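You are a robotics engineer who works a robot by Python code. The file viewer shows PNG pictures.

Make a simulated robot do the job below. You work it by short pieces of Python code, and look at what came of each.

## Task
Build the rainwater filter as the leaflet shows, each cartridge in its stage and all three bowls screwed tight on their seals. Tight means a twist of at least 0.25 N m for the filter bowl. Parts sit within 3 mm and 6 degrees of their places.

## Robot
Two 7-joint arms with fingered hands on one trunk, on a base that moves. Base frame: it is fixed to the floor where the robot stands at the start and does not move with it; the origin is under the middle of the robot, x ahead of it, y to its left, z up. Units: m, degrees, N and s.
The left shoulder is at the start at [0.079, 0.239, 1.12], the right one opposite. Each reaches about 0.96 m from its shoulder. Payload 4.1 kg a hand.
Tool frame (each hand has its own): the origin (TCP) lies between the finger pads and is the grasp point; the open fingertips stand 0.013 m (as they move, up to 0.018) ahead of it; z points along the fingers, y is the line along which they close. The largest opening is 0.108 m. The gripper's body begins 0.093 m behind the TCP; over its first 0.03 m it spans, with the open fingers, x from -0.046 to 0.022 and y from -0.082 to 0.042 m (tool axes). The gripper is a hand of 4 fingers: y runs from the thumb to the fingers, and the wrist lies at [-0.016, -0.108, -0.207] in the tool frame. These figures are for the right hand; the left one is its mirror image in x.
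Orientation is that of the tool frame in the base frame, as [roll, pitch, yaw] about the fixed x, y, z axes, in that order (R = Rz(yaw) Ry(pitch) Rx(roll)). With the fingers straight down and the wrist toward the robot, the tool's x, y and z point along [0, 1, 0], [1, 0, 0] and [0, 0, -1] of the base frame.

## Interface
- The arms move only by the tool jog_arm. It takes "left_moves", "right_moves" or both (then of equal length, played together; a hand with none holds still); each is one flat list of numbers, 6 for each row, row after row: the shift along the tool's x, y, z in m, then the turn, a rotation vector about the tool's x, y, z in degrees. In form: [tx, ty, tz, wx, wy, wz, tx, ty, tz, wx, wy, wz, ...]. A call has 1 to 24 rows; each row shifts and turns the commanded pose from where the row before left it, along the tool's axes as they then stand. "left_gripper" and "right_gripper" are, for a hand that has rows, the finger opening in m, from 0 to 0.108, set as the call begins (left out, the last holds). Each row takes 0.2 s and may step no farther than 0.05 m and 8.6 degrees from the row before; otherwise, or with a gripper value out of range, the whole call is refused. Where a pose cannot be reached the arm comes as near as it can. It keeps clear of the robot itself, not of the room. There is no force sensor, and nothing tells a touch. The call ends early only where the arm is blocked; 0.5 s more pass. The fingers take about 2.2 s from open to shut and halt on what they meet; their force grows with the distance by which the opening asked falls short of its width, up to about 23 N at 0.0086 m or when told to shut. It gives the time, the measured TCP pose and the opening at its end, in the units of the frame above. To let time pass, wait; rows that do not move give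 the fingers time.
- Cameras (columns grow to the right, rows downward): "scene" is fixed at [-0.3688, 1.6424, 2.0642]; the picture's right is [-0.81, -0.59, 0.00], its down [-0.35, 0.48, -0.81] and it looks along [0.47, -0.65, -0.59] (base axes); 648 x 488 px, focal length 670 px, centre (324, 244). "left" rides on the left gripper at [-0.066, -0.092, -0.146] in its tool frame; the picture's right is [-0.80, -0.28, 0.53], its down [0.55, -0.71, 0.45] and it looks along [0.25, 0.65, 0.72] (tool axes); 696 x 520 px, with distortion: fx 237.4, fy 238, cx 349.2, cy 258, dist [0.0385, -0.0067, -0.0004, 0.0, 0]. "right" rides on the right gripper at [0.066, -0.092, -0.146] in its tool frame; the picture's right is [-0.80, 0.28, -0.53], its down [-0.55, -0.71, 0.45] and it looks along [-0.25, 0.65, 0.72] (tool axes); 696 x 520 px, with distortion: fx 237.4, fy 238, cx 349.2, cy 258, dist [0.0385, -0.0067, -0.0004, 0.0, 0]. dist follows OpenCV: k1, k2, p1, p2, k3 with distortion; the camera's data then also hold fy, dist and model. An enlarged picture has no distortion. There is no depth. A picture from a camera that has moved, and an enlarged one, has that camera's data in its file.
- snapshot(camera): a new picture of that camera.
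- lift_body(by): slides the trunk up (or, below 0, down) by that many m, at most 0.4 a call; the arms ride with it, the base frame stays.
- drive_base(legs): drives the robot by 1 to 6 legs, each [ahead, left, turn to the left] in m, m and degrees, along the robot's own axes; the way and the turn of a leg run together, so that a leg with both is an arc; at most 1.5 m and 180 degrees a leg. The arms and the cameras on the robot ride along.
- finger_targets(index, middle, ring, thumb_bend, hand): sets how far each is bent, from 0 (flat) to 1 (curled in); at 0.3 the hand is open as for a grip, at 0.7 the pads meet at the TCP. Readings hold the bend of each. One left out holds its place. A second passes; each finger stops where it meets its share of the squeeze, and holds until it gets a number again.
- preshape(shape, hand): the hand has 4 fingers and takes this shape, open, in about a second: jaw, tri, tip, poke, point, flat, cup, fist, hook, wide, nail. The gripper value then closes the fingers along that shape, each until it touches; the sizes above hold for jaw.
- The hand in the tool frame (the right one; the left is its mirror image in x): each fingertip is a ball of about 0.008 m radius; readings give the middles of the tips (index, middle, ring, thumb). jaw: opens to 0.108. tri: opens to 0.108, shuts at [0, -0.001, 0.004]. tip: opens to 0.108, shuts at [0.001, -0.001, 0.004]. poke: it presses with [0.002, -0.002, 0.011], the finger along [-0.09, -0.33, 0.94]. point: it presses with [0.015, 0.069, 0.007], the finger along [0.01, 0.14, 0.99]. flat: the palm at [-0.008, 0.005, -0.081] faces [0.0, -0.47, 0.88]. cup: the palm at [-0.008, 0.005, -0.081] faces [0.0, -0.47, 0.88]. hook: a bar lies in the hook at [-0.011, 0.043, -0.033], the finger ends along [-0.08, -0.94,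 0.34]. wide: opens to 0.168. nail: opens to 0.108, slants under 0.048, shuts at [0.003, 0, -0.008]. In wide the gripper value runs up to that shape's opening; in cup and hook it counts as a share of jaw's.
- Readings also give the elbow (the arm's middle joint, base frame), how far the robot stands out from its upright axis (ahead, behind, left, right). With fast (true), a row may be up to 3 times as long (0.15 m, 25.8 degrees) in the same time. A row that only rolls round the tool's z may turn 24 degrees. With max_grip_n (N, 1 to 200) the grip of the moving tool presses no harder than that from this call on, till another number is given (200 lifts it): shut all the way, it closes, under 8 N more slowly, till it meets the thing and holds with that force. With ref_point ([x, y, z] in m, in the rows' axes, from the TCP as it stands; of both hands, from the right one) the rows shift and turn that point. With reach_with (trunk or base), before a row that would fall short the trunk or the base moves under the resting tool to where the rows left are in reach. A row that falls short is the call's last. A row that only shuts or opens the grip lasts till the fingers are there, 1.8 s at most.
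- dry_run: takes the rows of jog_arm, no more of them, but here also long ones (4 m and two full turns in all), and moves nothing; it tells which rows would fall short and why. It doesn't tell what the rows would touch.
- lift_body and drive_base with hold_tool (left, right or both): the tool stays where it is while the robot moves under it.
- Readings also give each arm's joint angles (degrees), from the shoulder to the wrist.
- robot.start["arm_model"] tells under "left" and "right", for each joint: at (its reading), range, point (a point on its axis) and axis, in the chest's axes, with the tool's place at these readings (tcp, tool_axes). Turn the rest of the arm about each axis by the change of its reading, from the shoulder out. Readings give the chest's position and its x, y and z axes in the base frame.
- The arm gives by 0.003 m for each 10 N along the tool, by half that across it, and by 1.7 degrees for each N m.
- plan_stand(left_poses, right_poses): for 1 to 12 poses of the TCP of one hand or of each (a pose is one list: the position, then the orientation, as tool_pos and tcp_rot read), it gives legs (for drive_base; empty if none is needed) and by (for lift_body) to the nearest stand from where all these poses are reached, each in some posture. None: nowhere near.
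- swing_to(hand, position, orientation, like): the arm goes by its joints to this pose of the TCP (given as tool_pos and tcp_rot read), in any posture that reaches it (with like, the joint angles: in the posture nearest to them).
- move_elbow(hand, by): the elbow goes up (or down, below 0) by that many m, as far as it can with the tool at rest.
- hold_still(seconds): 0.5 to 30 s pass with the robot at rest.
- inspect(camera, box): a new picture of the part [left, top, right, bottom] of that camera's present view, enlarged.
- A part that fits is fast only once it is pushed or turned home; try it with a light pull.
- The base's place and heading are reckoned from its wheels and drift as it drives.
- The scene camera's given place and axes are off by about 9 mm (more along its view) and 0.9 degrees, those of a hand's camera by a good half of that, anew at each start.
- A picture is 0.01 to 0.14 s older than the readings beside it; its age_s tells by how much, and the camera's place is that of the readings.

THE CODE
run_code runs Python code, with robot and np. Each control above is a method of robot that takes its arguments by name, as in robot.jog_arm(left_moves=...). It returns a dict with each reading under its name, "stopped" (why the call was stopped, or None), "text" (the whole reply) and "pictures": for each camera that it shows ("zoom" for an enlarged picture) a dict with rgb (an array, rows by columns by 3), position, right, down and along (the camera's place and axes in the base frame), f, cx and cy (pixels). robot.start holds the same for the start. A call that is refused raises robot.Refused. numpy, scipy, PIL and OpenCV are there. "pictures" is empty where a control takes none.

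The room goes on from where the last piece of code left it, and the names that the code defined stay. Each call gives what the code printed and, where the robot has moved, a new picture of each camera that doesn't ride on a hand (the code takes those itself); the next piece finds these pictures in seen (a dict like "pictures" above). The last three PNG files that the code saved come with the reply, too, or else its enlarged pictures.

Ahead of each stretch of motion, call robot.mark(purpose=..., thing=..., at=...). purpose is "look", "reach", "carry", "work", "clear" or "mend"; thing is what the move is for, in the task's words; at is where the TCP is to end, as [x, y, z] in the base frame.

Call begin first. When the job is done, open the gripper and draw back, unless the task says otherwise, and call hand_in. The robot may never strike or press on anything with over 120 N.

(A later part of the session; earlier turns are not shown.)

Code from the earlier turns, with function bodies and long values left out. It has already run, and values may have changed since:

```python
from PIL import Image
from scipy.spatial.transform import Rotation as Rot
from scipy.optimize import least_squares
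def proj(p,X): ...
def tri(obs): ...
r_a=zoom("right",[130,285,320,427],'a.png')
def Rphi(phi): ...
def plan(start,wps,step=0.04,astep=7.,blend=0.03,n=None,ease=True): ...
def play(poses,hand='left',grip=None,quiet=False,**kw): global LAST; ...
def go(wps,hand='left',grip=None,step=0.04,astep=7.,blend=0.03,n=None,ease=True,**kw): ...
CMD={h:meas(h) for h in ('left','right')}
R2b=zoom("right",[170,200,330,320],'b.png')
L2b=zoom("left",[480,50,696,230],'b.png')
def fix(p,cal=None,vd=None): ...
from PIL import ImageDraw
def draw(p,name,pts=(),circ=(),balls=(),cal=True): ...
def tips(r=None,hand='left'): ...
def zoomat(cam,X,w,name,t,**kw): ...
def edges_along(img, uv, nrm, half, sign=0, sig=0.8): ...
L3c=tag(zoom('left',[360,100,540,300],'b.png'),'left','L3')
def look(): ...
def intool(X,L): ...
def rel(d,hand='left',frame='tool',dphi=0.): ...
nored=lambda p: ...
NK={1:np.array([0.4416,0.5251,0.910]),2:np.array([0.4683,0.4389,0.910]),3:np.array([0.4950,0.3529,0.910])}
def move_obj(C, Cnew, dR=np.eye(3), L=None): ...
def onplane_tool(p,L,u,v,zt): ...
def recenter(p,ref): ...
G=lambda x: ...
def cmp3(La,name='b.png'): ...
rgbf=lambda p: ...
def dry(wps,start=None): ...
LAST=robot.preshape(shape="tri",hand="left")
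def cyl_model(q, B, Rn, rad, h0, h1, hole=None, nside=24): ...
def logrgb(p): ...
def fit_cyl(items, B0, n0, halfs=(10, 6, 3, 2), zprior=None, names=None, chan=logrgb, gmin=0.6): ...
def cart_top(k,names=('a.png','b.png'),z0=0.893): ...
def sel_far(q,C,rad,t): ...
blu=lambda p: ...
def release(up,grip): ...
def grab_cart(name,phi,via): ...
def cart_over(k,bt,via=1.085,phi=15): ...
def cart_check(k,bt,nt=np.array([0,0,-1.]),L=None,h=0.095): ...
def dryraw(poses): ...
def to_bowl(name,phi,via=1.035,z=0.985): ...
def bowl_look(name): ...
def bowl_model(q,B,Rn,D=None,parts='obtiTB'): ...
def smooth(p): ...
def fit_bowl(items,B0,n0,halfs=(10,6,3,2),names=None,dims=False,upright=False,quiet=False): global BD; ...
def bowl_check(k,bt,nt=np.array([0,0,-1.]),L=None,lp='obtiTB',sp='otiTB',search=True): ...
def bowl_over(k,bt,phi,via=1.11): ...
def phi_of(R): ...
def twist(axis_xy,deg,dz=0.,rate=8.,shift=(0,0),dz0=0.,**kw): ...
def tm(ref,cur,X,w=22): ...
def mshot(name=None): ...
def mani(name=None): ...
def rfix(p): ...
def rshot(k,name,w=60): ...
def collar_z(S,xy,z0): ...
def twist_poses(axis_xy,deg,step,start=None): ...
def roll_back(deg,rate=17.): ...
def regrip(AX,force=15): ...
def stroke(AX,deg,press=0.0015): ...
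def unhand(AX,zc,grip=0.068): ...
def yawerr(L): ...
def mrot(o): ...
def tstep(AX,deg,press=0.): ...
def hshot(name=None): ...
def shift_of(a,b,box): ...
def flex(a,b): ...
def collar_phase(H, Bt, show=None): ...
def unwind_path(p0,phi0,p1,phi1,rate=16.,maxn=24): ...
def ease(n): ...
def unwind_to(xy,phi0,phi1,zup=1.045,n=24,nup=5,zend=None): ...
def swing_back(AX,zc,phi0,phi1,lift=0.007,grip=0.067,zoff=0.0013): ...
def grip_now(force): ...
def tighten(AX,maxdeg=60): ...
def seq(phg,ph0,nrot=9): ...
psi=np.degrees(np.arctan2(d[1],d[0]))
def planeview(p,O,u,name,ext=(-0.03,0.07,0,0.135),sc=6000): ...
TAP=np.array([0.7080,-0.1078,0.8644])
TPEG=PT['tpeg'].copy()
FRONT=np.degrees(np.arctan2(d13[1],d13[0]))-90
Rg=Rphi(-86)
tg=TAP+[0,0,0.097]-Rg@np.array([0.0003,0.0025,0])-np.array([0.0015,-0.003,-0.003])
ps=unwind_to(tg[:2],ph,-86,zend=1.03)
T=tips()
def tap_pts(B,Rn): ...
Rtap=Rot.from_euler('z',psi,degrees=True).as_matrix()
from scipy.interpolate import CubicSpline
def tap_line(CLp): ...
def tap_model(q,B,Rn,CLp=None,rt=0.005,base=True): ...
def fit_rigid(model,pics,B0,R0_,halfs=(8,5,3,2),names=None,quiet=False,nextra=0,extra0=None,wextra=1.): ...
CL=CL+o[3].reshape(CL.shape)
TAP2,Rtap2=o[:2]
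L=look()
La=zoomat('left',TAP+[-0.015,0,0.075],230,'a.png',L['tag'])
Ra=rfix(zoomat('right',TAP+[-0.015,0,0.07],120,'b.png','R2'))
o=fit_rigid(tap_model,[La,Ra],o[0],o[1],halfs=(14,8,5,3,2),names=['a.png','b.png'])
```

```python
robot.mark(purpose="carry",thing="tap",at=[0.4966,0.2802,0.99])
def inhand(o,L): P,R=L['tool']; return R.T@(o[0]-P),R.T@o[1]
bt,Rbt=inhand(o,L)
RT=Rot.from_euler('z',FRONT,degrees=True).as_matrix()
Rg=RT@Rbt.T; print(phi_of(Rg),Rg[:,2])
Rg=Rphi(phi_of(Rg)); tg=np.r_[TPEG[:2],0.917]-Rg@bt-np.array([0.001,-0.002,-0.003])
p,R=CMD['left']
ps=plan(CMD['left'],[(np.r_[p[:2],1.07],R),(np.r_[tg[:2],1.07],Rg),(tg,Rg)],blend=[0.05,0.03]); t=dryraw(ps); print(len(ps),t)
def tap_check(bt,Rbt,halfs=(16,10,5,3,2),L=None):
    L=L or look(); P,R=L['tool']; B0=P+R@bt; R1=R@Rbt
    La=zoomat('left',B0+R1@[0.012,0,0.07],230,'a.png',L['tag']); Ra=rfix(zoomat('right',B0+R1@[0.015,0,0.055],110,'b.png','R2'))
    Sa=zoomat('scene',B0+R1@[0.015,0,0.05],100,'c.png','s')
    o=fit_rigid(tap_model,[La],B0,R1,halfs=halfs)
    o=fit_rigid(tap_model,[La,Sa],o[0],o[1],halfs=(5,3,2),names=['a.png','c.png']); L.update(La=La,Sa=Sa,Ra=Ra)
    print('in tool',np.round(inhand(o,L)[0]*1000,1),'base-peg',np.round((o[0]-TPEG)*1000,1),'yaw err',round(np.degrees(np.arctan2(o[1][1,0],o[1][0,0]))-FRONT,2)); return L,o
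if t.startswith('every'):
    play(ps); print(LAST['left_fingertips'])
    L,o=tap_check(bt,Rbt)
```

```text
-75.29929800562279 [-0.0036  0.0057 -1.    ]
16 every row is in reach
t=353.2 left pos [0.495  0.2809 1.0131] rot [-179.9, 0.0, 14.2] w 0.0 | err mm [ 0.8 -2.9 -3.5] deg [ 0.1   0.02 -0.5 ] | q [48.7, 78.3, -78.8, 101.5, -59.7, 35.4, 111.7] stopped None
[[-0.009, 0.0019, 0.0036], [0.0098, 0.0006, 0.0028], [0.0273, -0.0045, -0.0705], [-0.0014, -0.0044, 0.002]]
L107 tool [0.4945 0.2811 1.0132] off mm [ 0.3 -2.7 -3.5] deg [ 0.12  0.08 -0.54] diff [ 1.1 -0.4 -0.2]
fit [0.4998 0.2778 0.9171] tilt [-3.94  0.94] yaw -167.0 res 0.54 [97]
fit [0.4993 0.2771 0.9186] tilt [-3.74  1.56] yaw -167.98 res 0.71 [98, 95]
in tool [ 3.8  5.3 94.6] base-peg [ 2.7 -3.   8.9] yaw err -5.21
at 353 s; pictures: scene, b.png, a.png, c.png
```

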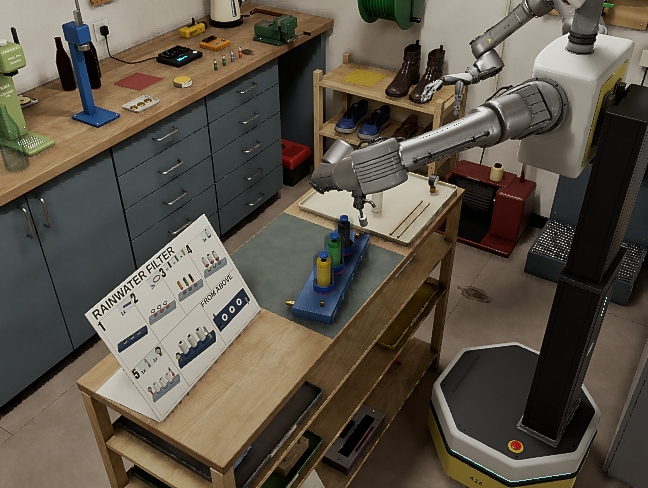

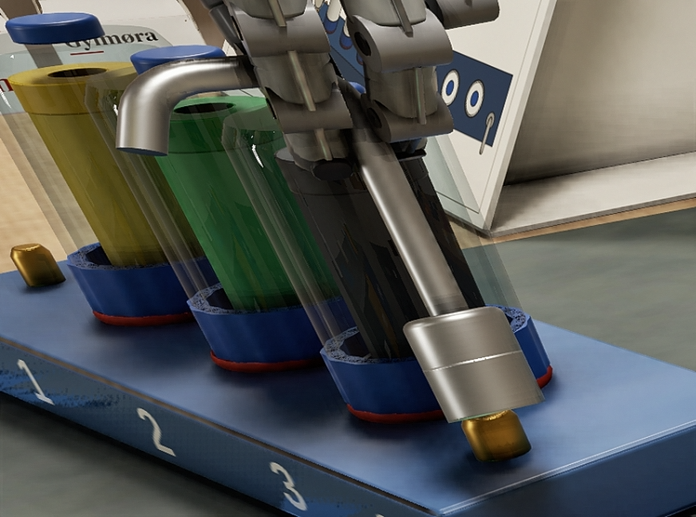

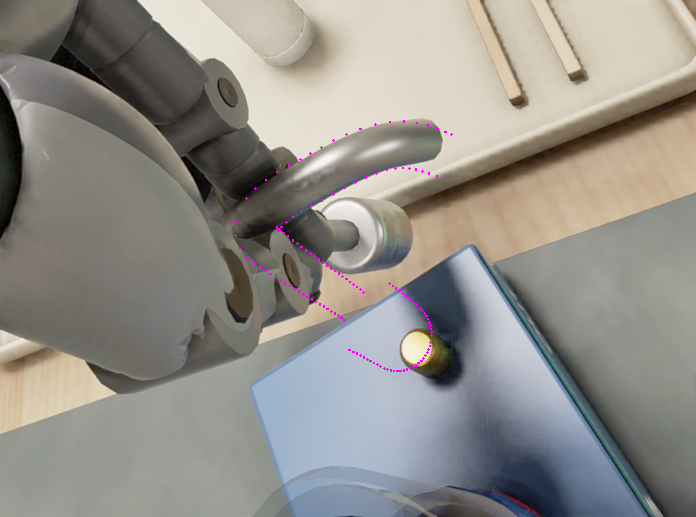

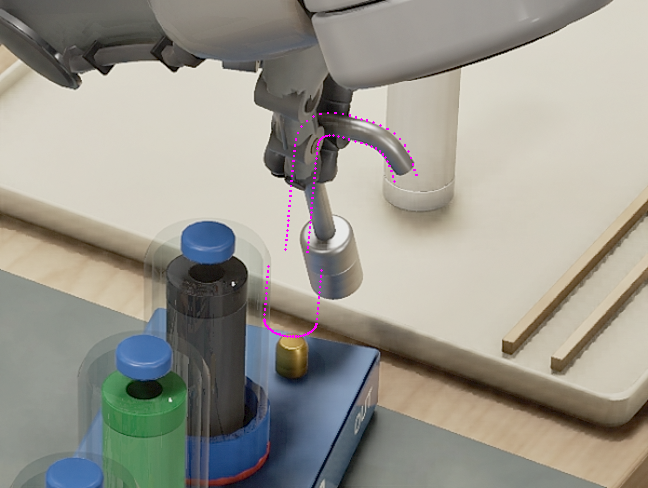

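```python
La,Sa,Ra=L['La'],L['Sa'],L['Ra']
J=tri([(fix(La),352,234),(fix(Sa),325,233),(fix(Ra),447,314)]); E=tri([(fix(La),436,140),(fix(Sa),402,169),(fix(Ra),141,151)]); print(J,E)
P,R=L['tool']
# initial pose from the two points and the grip point
src=np.array([[0,0,0.034],[0.048,0,0.095],[0,0,0.098]]); dst=np.array([J[0],E[0],P+R@[0,0.002,-0.002]])
Ri=Rot.align_vectors(dst-dst.mean(0),src-src.mean(0))[0].as_matrix(); Bi=J[0]-Ri@src[0]
o=fit_rigid(tap_model,[La,Sa,Ra],Bi,Ri,halfs=(14,8,5,3,2),names=['a.png','c.png','b.png'])
bt,Rbt=inhand(o,L); print(bt*1000,Rbt, 'grip point',(bt+Rbt[:,2]*0.093)*1000,(bt+Rbt[:,2]*0.1)*1000)
print(robot.snapshot(camera='left')['text'])
```

```text
(array([0.4959, 0.2544, 0.9556]), [1.1, 1.1, 0.1]) (array([0.4486, 0.268 , 1.0159]), [1.8, 1.3, 0.5])
fit [0.4969 0.2424 0.9236] tilt [-0.23 19.89] yaw -168.93 res 0.59 [126, 137, 134]
[-6.9977 38.4004 89.5312] [[-0.9964 -0.0283  0.0802]
 [-0.054   0.939  -0.3398]
 [-0.0657 -0.3429 -0.9371]] grip point [0.4613 6.8013 2.3827] [ 1.0227  4.4229 -4.1769]
taken
at 353 s; pictures: a.png, c.png, b.png
```

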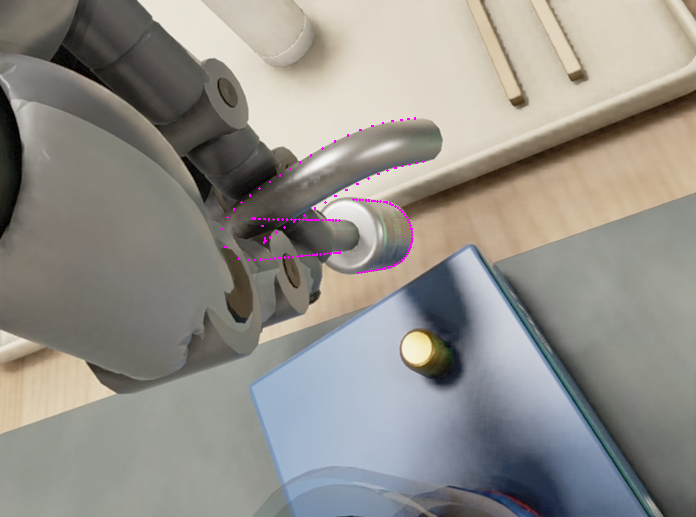

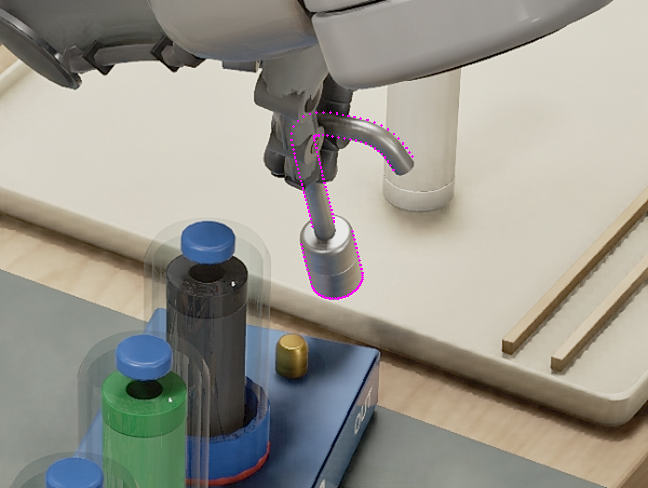

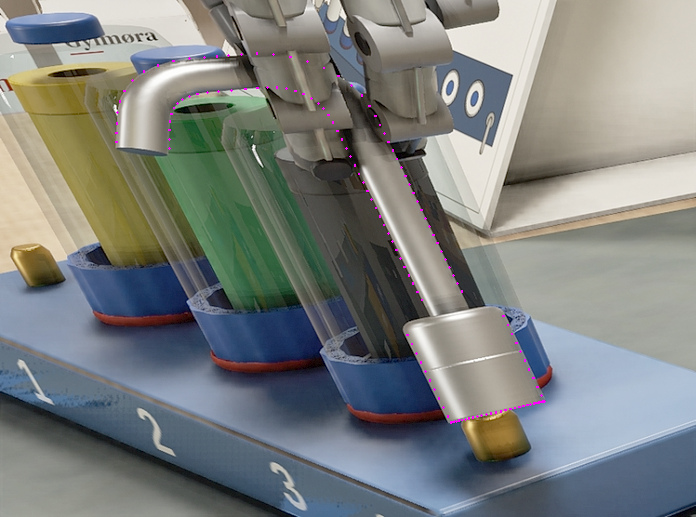

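```python
dR=RT@o[1].T; print(np.degrees(Rot.from_matrix(dR).as_rotvec()))
def obj_path(B,Bn,dR,L,n):
    out=[]; rv=Rot.from_matrix(dR).as_rotvec()
    for s in ease(n): out.append(move_obj(B,B+(np.array(Bn)-B)*s,Rot.from_rotvec(rv*s).as_matrix(),L))
    return out
ps=obj_path(o[0],np.r_[TPEG[:2],0.919],dR,L,8); t=dryraw(ps+[(ps[-1][0]-[0,0,0.035],ps[-1][1])]); print(t)
def tap_check(bt,Rbt,halfs=(16,10,5,3,2),L=None):
    L=L or look(); P,R=L['tool']; B0=P+R@bt; R1=R@Rbt
    La=zoomat('left',B0+R1@[0.012,0,0.07],230,'a.png',L['tag']); Ra=rfix(zoomat('right',B0+R1@[0.015,0,0.055],110,'b.png','R2'))
    Sa=zoomat('scene',B0+R1@[0.015,0,0.05],100,'c.png','s')
    o=fit_rigid(tap_model,[La,Sa,Ra],B0,R1,halfs=halfs,names=['a.png','c.png','b.png']); L.update(La=La,Sa=Sa,Ra=Ra)
    print('in tool',np.round(inhand(o,L)[0]*1000,1),'base-peg',np.round((o[0]-TPEG)*1000,1),'yaw err',round(np.degrees(np.arctan2(o[1][1,0],o[1][0,0]))-FRONT,2)); return L,o
if t.startswith('every'):
    robot.mark(purpose="mend",thing="tap, tilted in the grip",at=[float(x) for x in ps[-1][0]])
    play(ps); print(LAST['left_fingertips'])
    L,o=tap_check(bt,Rbt)
```

```text
[20.2807  1.2098  5.4336]
every row is in reach
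t=355.4 left pos [0.496  0.2859 1.015 ] rot [-160.2, -5.1, 19.1] w 0.0 | err mm [ 2.2 -2.  -5. ] deg [ 0.14 -0.24 -0.25] | q [67.7, 74.0, -91.9, 106.6, -93.1, 42.9, 154.3] stopped None
[[-0.0095, 0.0012, 0.0035], [0.0098, 0.0006, 0.0028], [0.0273, -0.0045, -0.0705], [-0.0014, -0.0044, 0.002]]
L108 tool [0.4961 0.2862 1.0154] off mm [ 2.4 -1.7 -4.6] deg [ 0.11 -0.22 -0.29] diff [-0.3 -0.6 -0.9]
fit [0.4948 0.2767 0.9183] tilt [1.28 1.65] yaw -166.43 res 0.66 [119, 137, 133]
in tool [-12.9  40.6  87.8] base-peg [-1.8 -3.4  8.6] yaw err -3.66
at 355 s; pictures: scene, a.png, c.png, b.png
```

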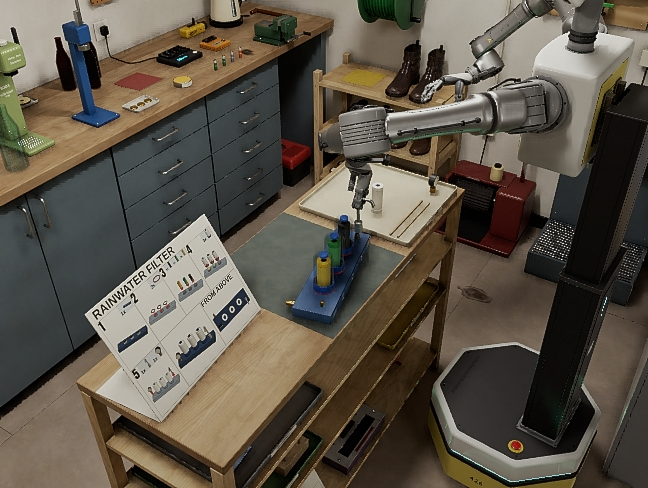

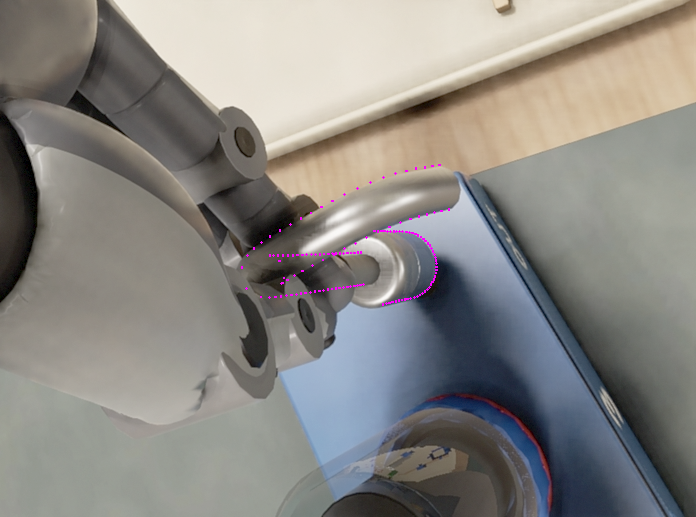

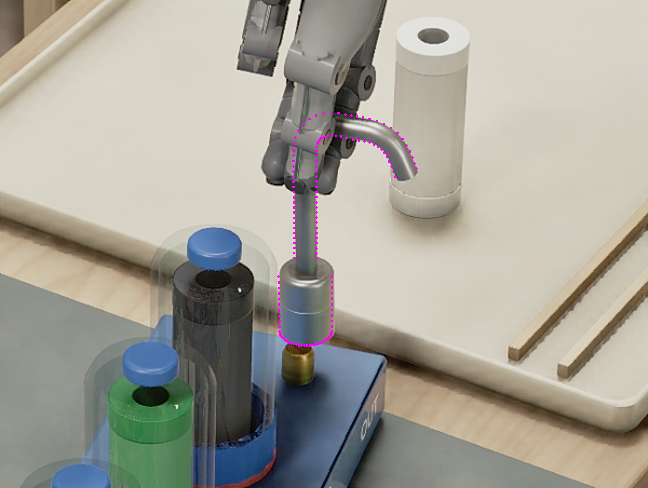

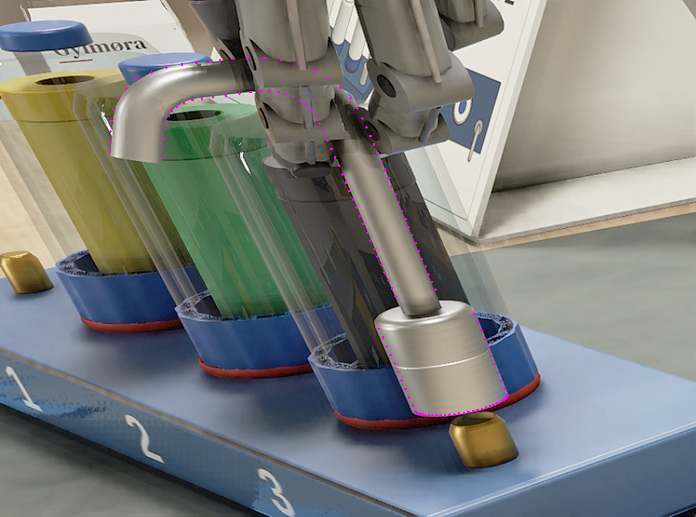

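```python
bt,Rbt=inhand(o,L)
L,o=tap_check(bt,Rbt,halfs=(8,5,3,2))
print(TPEG, FRONT)
```

```text
L109 tool [0.4961 0.2862 1.0154] off mm [ 2.4 -1.7 -4.6] deg [ 0.11 -0.22 -0.29] diff [-0.3 -0.6 -0.8]
fit [0.4946 0.2768 0.9183] tilt [1.45 1.66] yaw -166.41 res 0.58 [118, 135, 134]
in tool [-13.1  40.5  87.8] base-peg [-2.  -3.4  8.6] yaw err -3.64
[0.4966 0.2802 0.9097] -162.77109995629797
at 355 s; pictures: a.png, c.png, b.png
```

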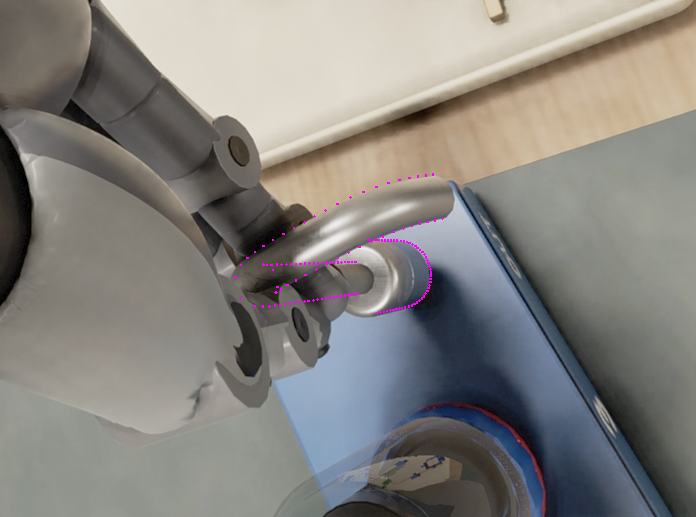

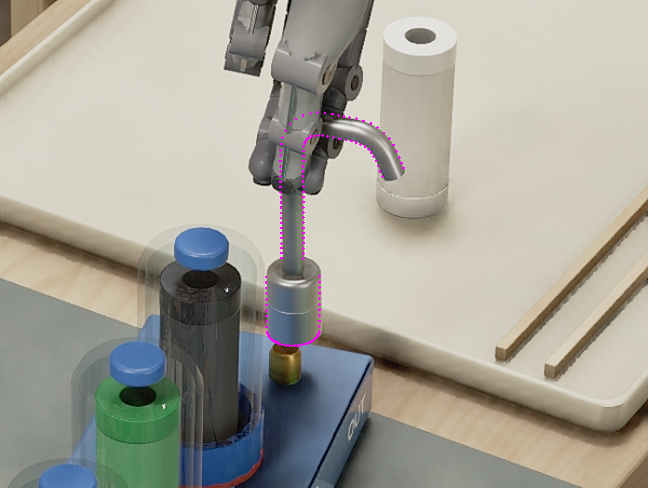

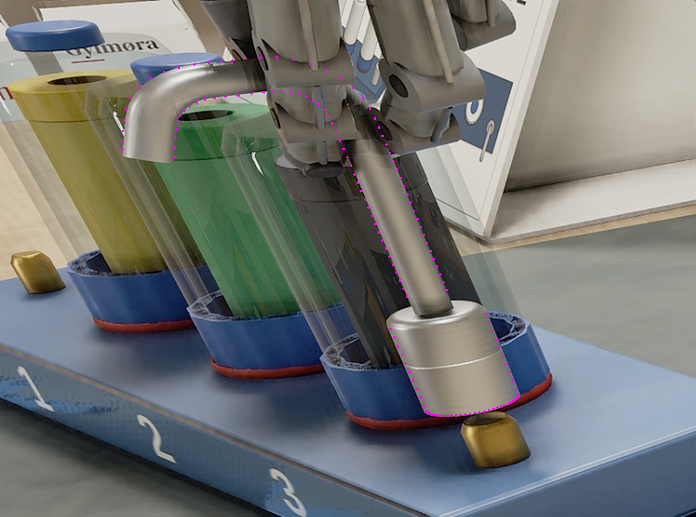

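```python
dR=RT@o[1].T
tgt=TPEG+np.array([0.0003,0.0005,0.001])
ps=obj_path(o[0],tgt,dR,L,3)
print(np.round(ps[-1][0],4), np.round(np.degrees(Rot.from_matrix(dR).as_rotvec()),2))
robot.mark(purpose='carry',thing='tap',at=[float(v) for v in ps[-1][0]])
bt,Rbt=inhand(o,L)
play(ps)
L,o=tap_check(bt,Rbt,halfs=(12,8,5,3,2))
```

```text
[0.4932 0.2889 1.0126] [ 1.71 -1.4   3.62]
t=356.4 left pos [0.4944 0.2858 1.0074] rot [-159.1, -6.9, 22.7] w 0.0 | err mm [ 1.2 -3.1 -5.2] deg [ 0.11 -0.12 -0.16] | q [68.2, 73.1, -92.3, 107.7, -99.5, 43.5, 163.5] stopped None
L110 tool [0.4955 0.2865 1.0076] off mm [ 2.3 -2.4 -5. ] deg [ 0.12 -0.03 -0.11] diff [-2.1 -1.3 -0.5]
fit [0.4956 0.2788 0.9113] tilt [0.85 0.79] yaw -163.07 res 0.5 [116, 126, 133]
in tool [-14.3  40.8  86.5] base-peg [-1.  -1.4  1.6] yaw err -0.3
at 356 s; pictures: scene, a.png, c.png, b.png
```

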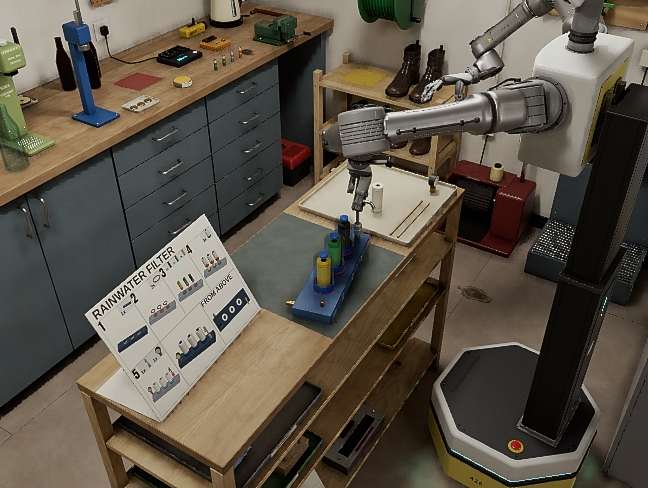

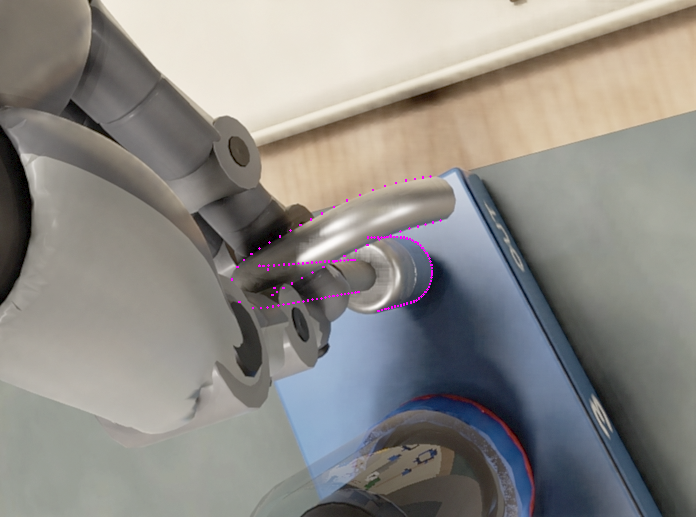

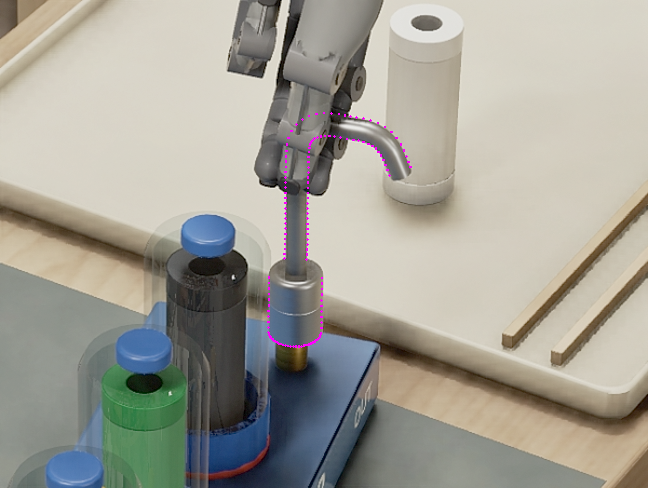

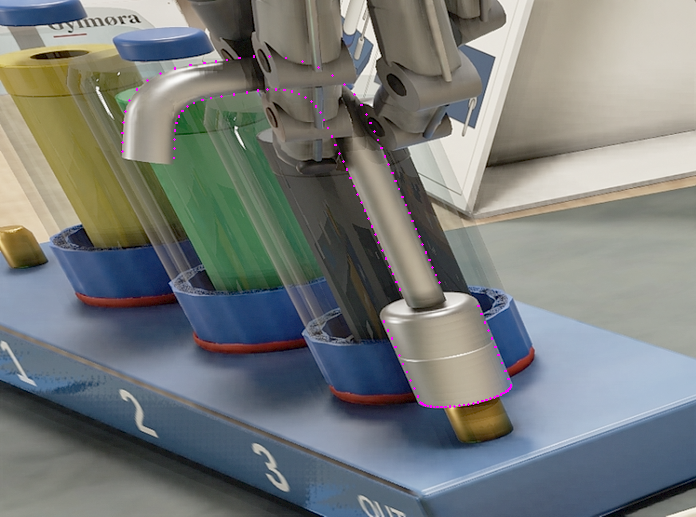

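```python
dR=RT@o[1].T
B=o[0]
t1=TPEG+np.array([0.0002,0.0003,0.0012])
p1=move_obj(B,t1,dR,L)
ps=[p1]+[move_obj(B,TPEG+np.array([0.0004,0.0005,z]),dR,L) for z in (0.0,-0.003,-0.006,-0.008)]
robot.mark(purpose='carry',thing='tap',at=[float(v) for v in ps[-1][0]])
bt,Rbt=inhand(o,L)
play(ps)
L,o=tap_check(bt,Rbt,halfs=(12,8,5,3,2))
```

```text
t=357.9 left pos [0.4933 0.287  0.9988] rot [-158.7, -7.7, 22.6] w 0.0 | err mm [ 0.1 -2.5 -4.3] deg [-0.    0.15 -0.5 ] | q [67.5, 72.4, -92.5, 107.8, -102.5, 43.1, 165.6] stopped None
L111 tool [0.494  0.2867 0.9984] off mm [ 0.9 -2.7 -4.8] deg [-0.02  0.16 -0.42] diff [-1.4  0.5  0.8]
fit [0.4954 0.2803 0.9017] tilt [0.68 0.19] yaw -163.01 res 0.57 [115, 129, 134]
in tool [-14.1  40.8  86.8] base-peg [-1.2  0.1 -8.1] yaw err -0.23
at 358 s; pictures: scene, a.png, c.png, b.png
```

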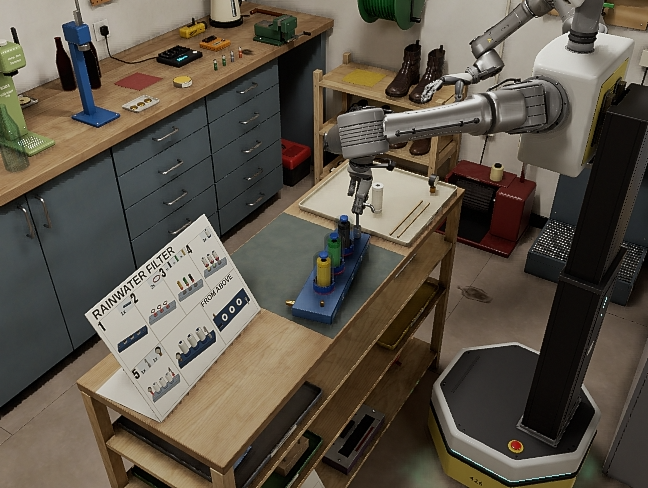

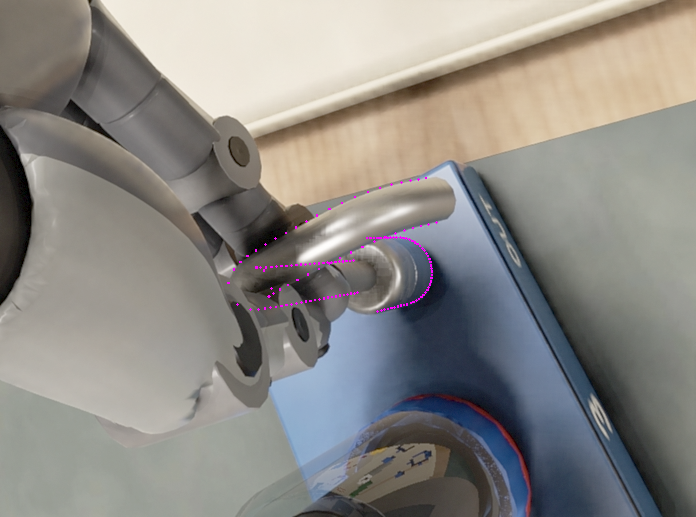

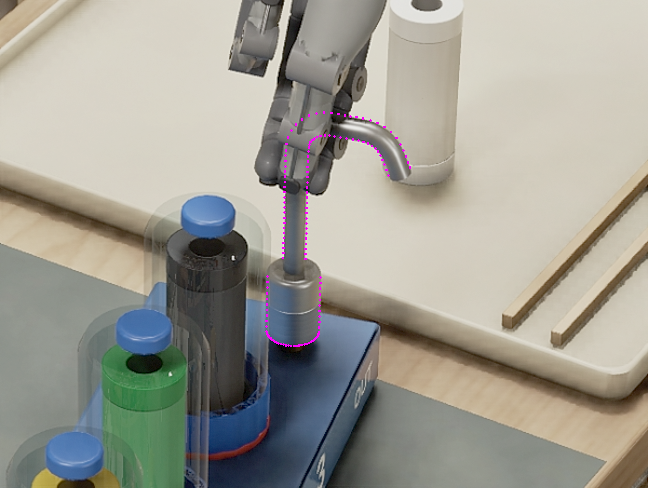

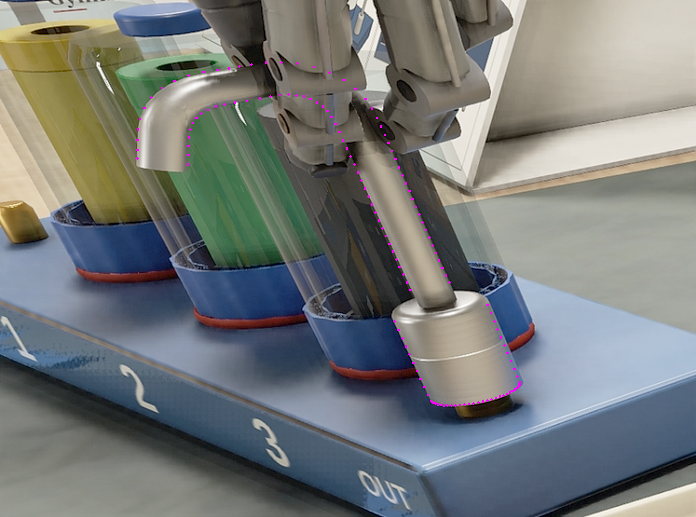

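```python
p,R=CMD['left']
ps=[(p+np.array([0.0003,0,-z]),R) for z in (0.003,0.006,0.009,0.011,0.012)]
robot.mark(purpose='work',thing='tap',at=[float(v) for v in ps[-1][0]])
bt,Rbt=inhand(o,L)
play(ps)
L,o=tap_check(bt,Rbt,halfs=(16,12,8,5,3,2))
```

```text
t=359.4 left pos [0.4948 0.2861 0.9882] rot [-158.8, -7.8, 22.7] w 0.0 | err mm [ 1.3 -3.4 -2.9] deg [-0.06  0.02 -0.41] | q [66.6, 71.6, -92.5, 106.9, -103.2, 42.5, 165.6] stopped None
L112 tool [0.4946 0.2856 0.9886] off mm [ 1.1 -3.9 -2.6] deg [-0.08 -0.01 -0.41] diff [ 0.4  1.  -0.8]
fit [0.4962 0.2802 0.894 ] tilt [ 0.21 -0.03] yaw -162.87 res 0.51 [115, 124, 134]
in tool [-13.4  39.   85.3] base-peg [ -0.4   0.1 -15.7] yaw err -0.1
at 359 s; pictures: scene, a.png, c.png, b.png
```

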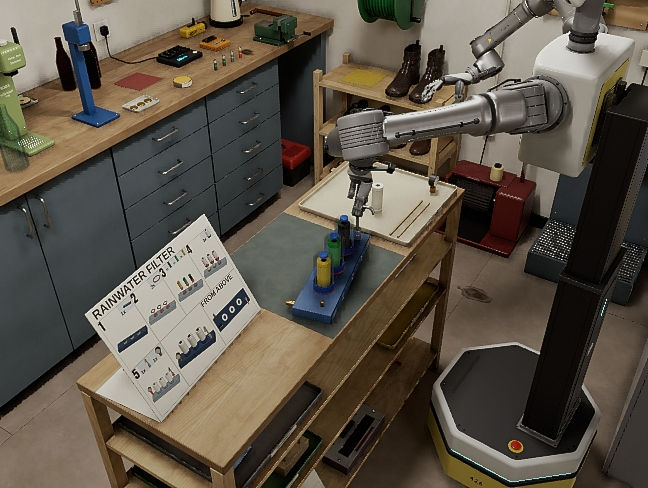

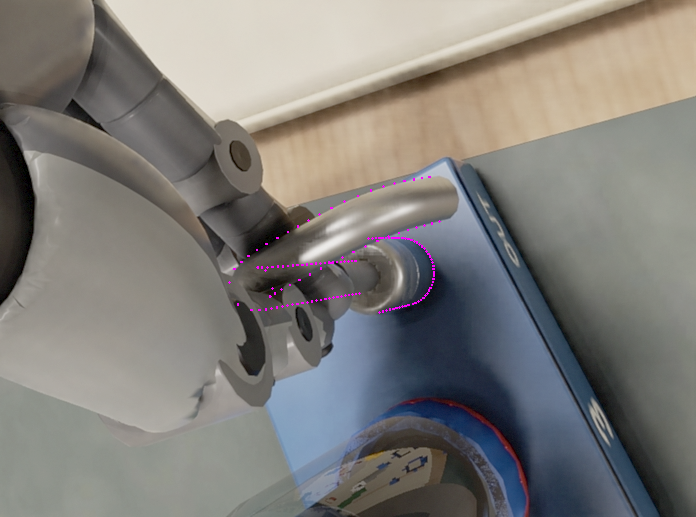

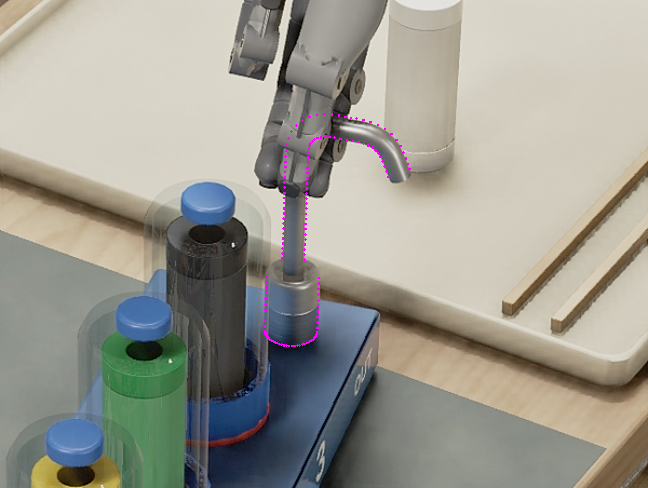

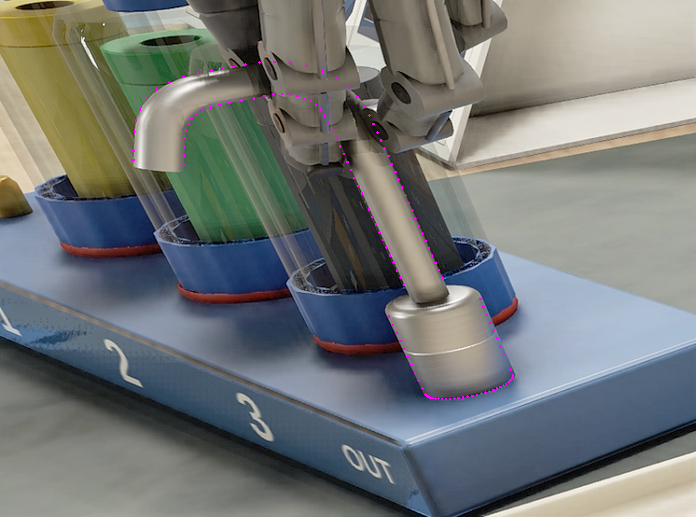

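```python
Rz0=rfix(zoomat('right',TPEG+[0,0,-0.008],60,'z0.png','R2'))
p,R=CMD['left']; PRESS=(p.copy(),R.copy())
ps=[(p+np.array([0,0,z]),R) for z in (0.003,0.006,0.007)]
robot.mark(purpose='work',thing='tap',at=[float(v) for v in ps[-1][0]])
bt,Rbt=inhand(o,L)
play(ps)
L,o=tap_check(bt,Rbt,halfs=(16,12,8,5,3,2))
Rz1=rfix(zoomat('right',TPEG+[0,0,-0.008],60,'z1.png','R2'))
im=Image.new('RGB',(1392,520)); im.paste(Image.open('z0.png'),(0,0)); im.paste(Image.open('z1.png'),(696,0)); im.save('z.png')
```

```text
t=360.6 left pos [0.4945 0.2867 0.9897] rot [-158.7, -7.7, 22.7] w 0.0 | err mm [ 1.  -2.8 -8.4] deg [-0.01  0.15 -0.4 ] | q [66.7, 71.8, -92.4, 107.4, -103.6, 42.9, 166.1] stopped None
L113 tool [0.4954 0.2865 0.9901] off mm [ 1.9 -3.  -8. ] deg [ 0.06  0.1  -0.42] diff [-1.8  0.4 -0.9]
fit [0.4962 0.2804 0.8943] tilt [-0.4  0.3] yaw -162.08 res 0.6 [118, 125, 133]
in tool [-14.5  40.   86.1] base-peg [ -0.4   0.3 -15.5] yaw err 0.69
at 361 s; pictures: scene, b.png, z1.png, z.png
```

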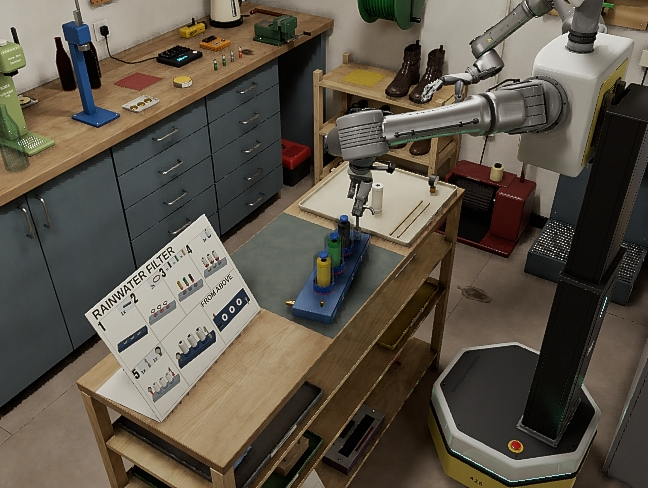

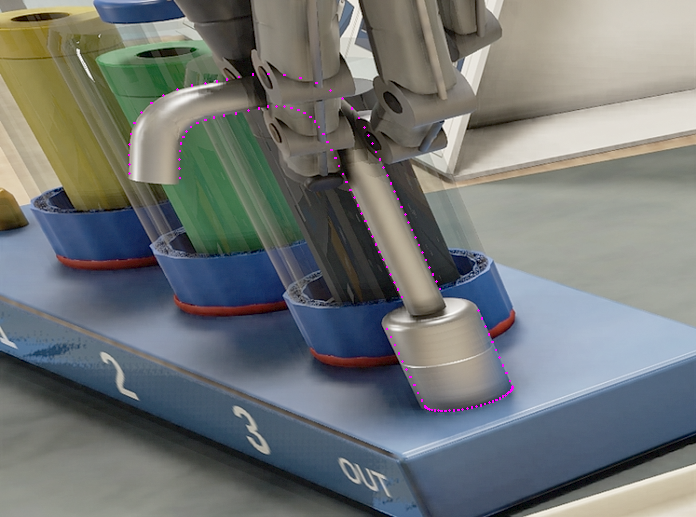

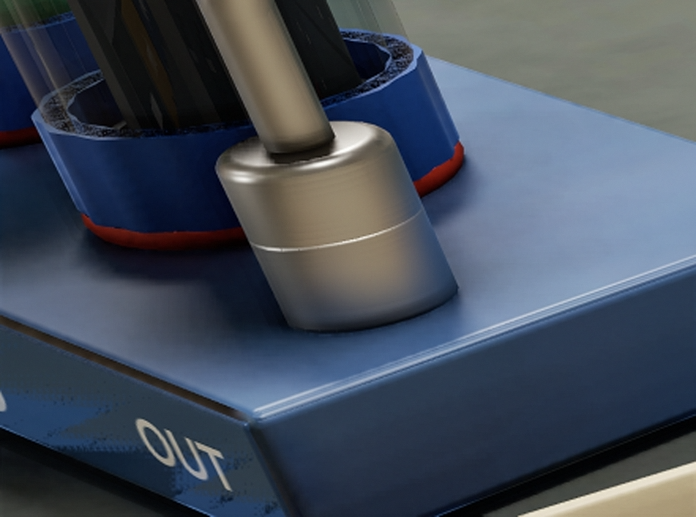

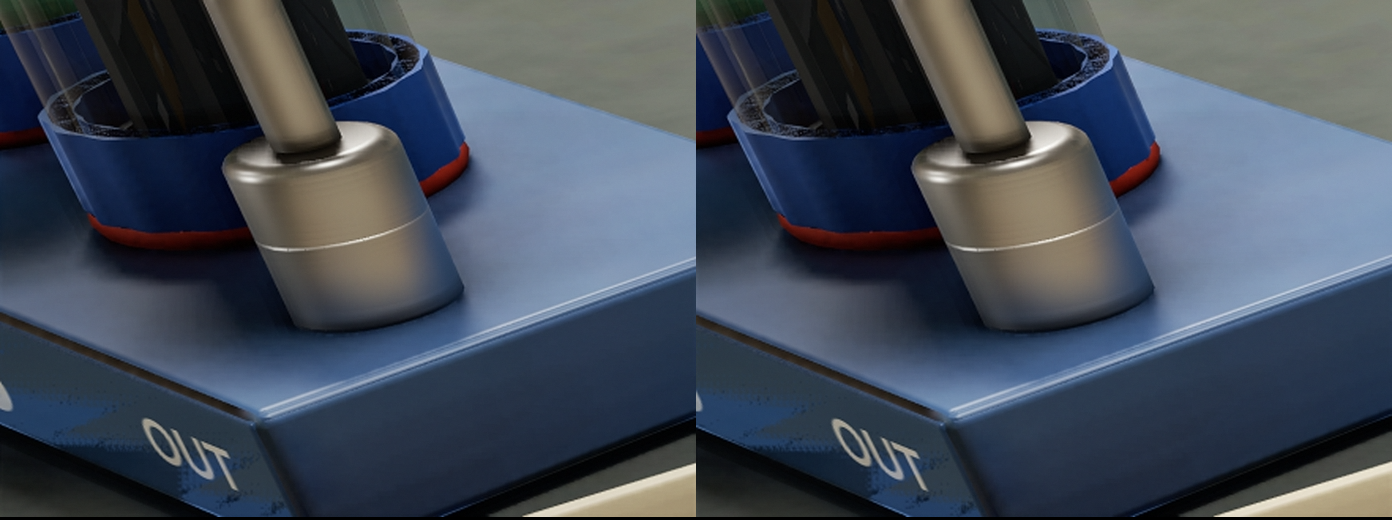

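```python
p,R=CMD['left']
h=R[:,1].copy(); h[2]=0; h/=np.linalg.norm(h)
ps=[(p+np.array([0,0,-z])+h*s,R) for z,s in ((0.006,0),(0.011,0.0005),(0.014,0.003),(0.014,0.006),(0.014,0.007))]
robot.mark(purpose='clear',thing='tap',at=[float(v) for v in ps[-1][0]])
B0,R0t=o[0].copy(),o[1].copy()
play(ps,grip=0.04)
print(LAST['left_fingertips'])
L=look(); P,R=L['tool']
L,o=tap_check(R.T@(B0-P),R.T@R0t,halfs=(12,8,5,3,2),L=L)
```

```text
t=362.2 left pos [0.4992 0.2801 0.98  ] rot [-158.8, -7.6, 22.8] w 0.0449 | err mm [ 2.7 -3.1 -4.1] deg [-0.14  0.2  -0.31] | q [66.9, 70.1, -93.5, 106.0, -103.9, 41.9, 166.7] stopped None
[[-0.0085, 0.03, 0.0037], [0.009, 0.03, 0.0032], [0.0265, -0.008, -0.0597], [0.0025, -0.0293, 0.0027]]
L114 tool [0.4992 0.2806 0.9801] off mm [ 2.7 -2.6 -4.1] deg [-0.03  0.1  -0.37] diff [ 0.  -1.  -0.2]
fit [0.4951 0.2819 0.8949] tilt [-0.29 -0.12] yaw -163.81 res 0.62 [129, 136, 140]
in tool [-14.7  27.9  79.2] base-peg [ -1.5   1.7 -14.8] yaw err -1.04
at 362 s; pictures: scene, a.png, c.png, b.png
```

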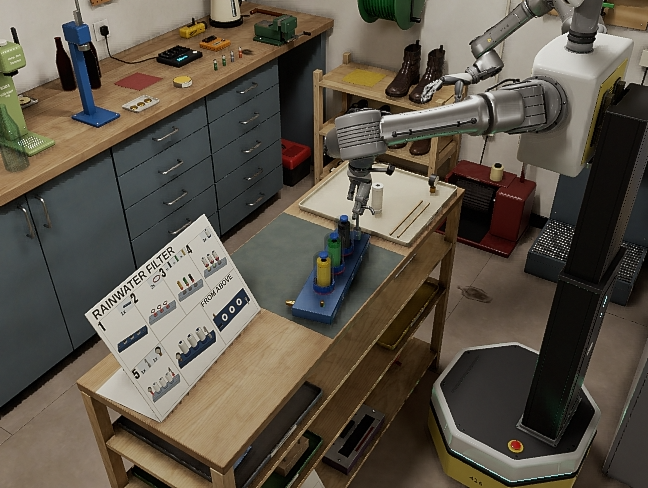

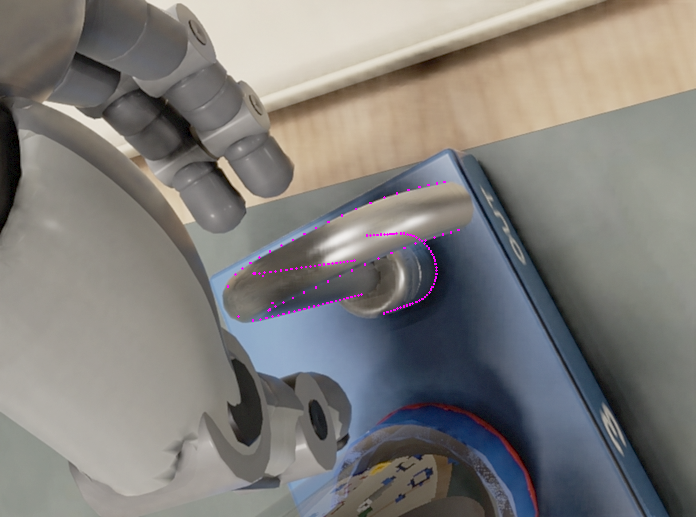

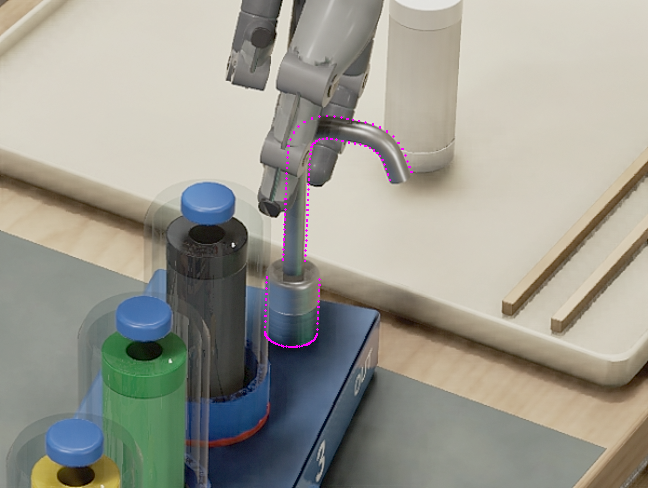

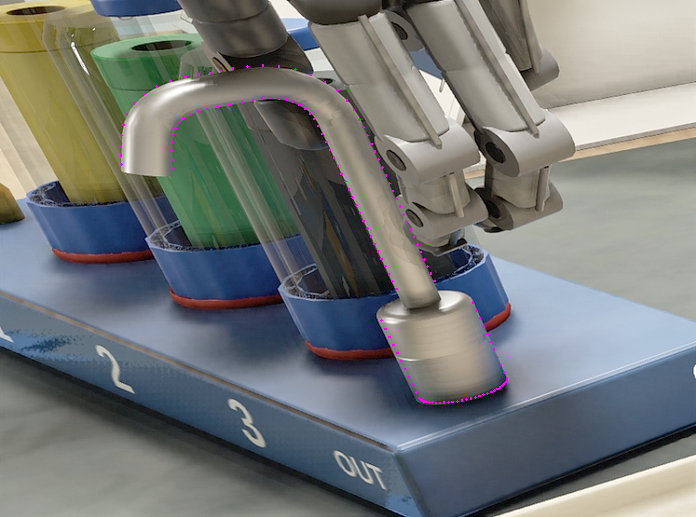

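```python
Rz2=rfix(zoomat('right',TPEG+[0,0,-0.008],60,'z2.png','R2'))
im=Image.new('RGB',(1392,520)); im.paste(Image.open('z0.png'),(0,0)); im.paste(Image.open('z2.png'),(696,0)); im.save('z.png')
_=mani()
Sz=zoomat('scene',TPEG+[0,0,0.0],50,'s.png','s')
```

```text
manifold {'gpeg': ([-0.1, 0.2], 0.87), 'tpeg': ([-14.6, -43.2], 0.58), 'cBL': ([-0.0, 0.0], 1.0), 'cFL': ([0.0, 0.1], 0.97), 'cBR': ([-0.0, 0.0], 0.99)}
at 362 s; pictures: z2.png, z.png, s.png
```

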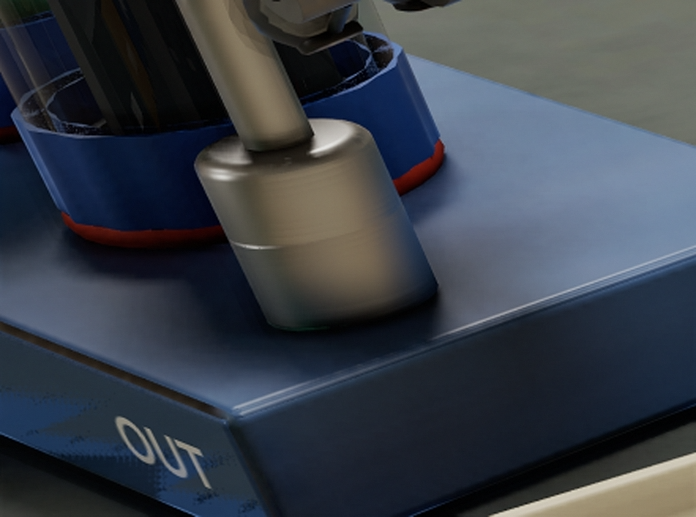

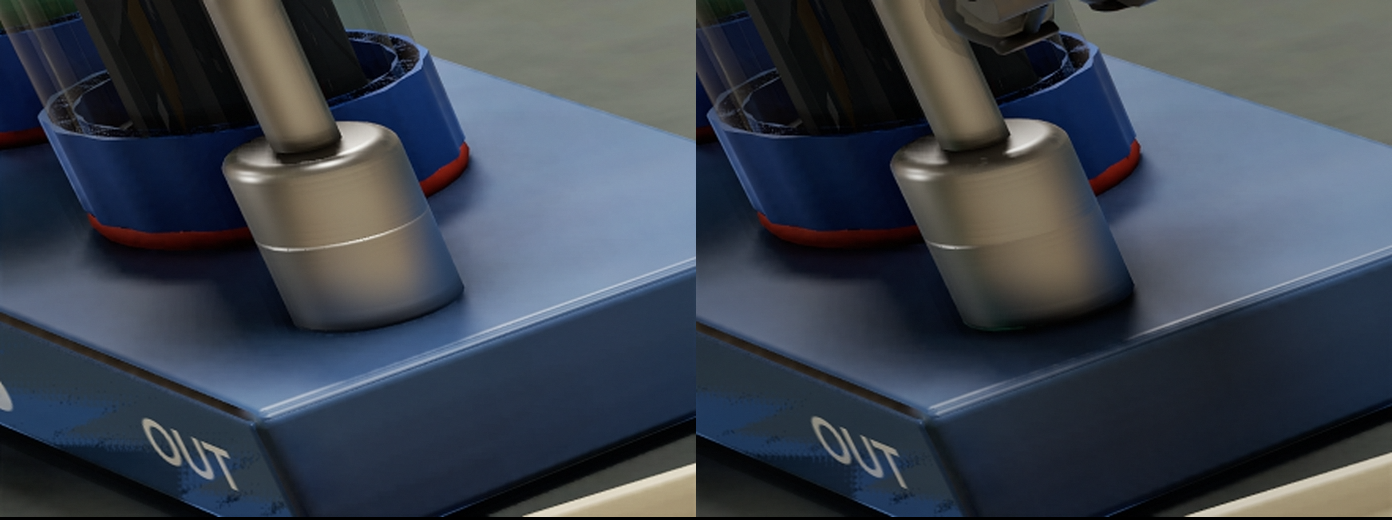

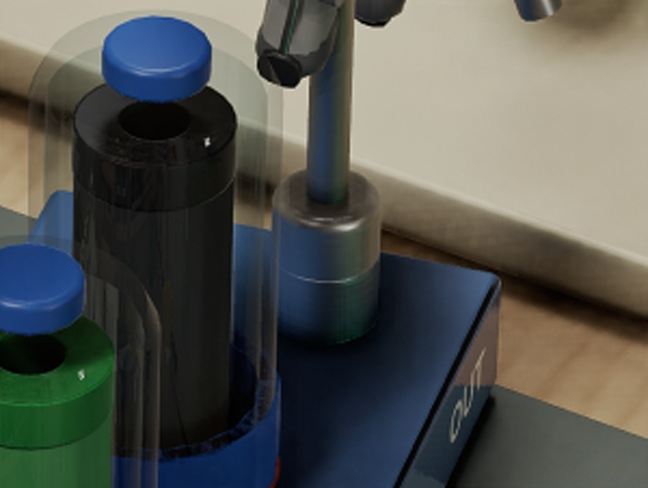

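```python
GA=np.array([0.47,-0.135,0.8644])
Sg2=zoomat('scene',GA+[0,0,0.033],60,'a.png','s')
Rg2=rfix(zoomat('right',GA+[0,0,0.033],150,'b.png','R2'))
Rall=robot.snapshot(camera='right')['pictures']['right']; Image.fromarray(np.asarray(Rall['rgb'])).save('c.png')
```

```text
at 362 s; pictures: a.png, b.png, c.png
```

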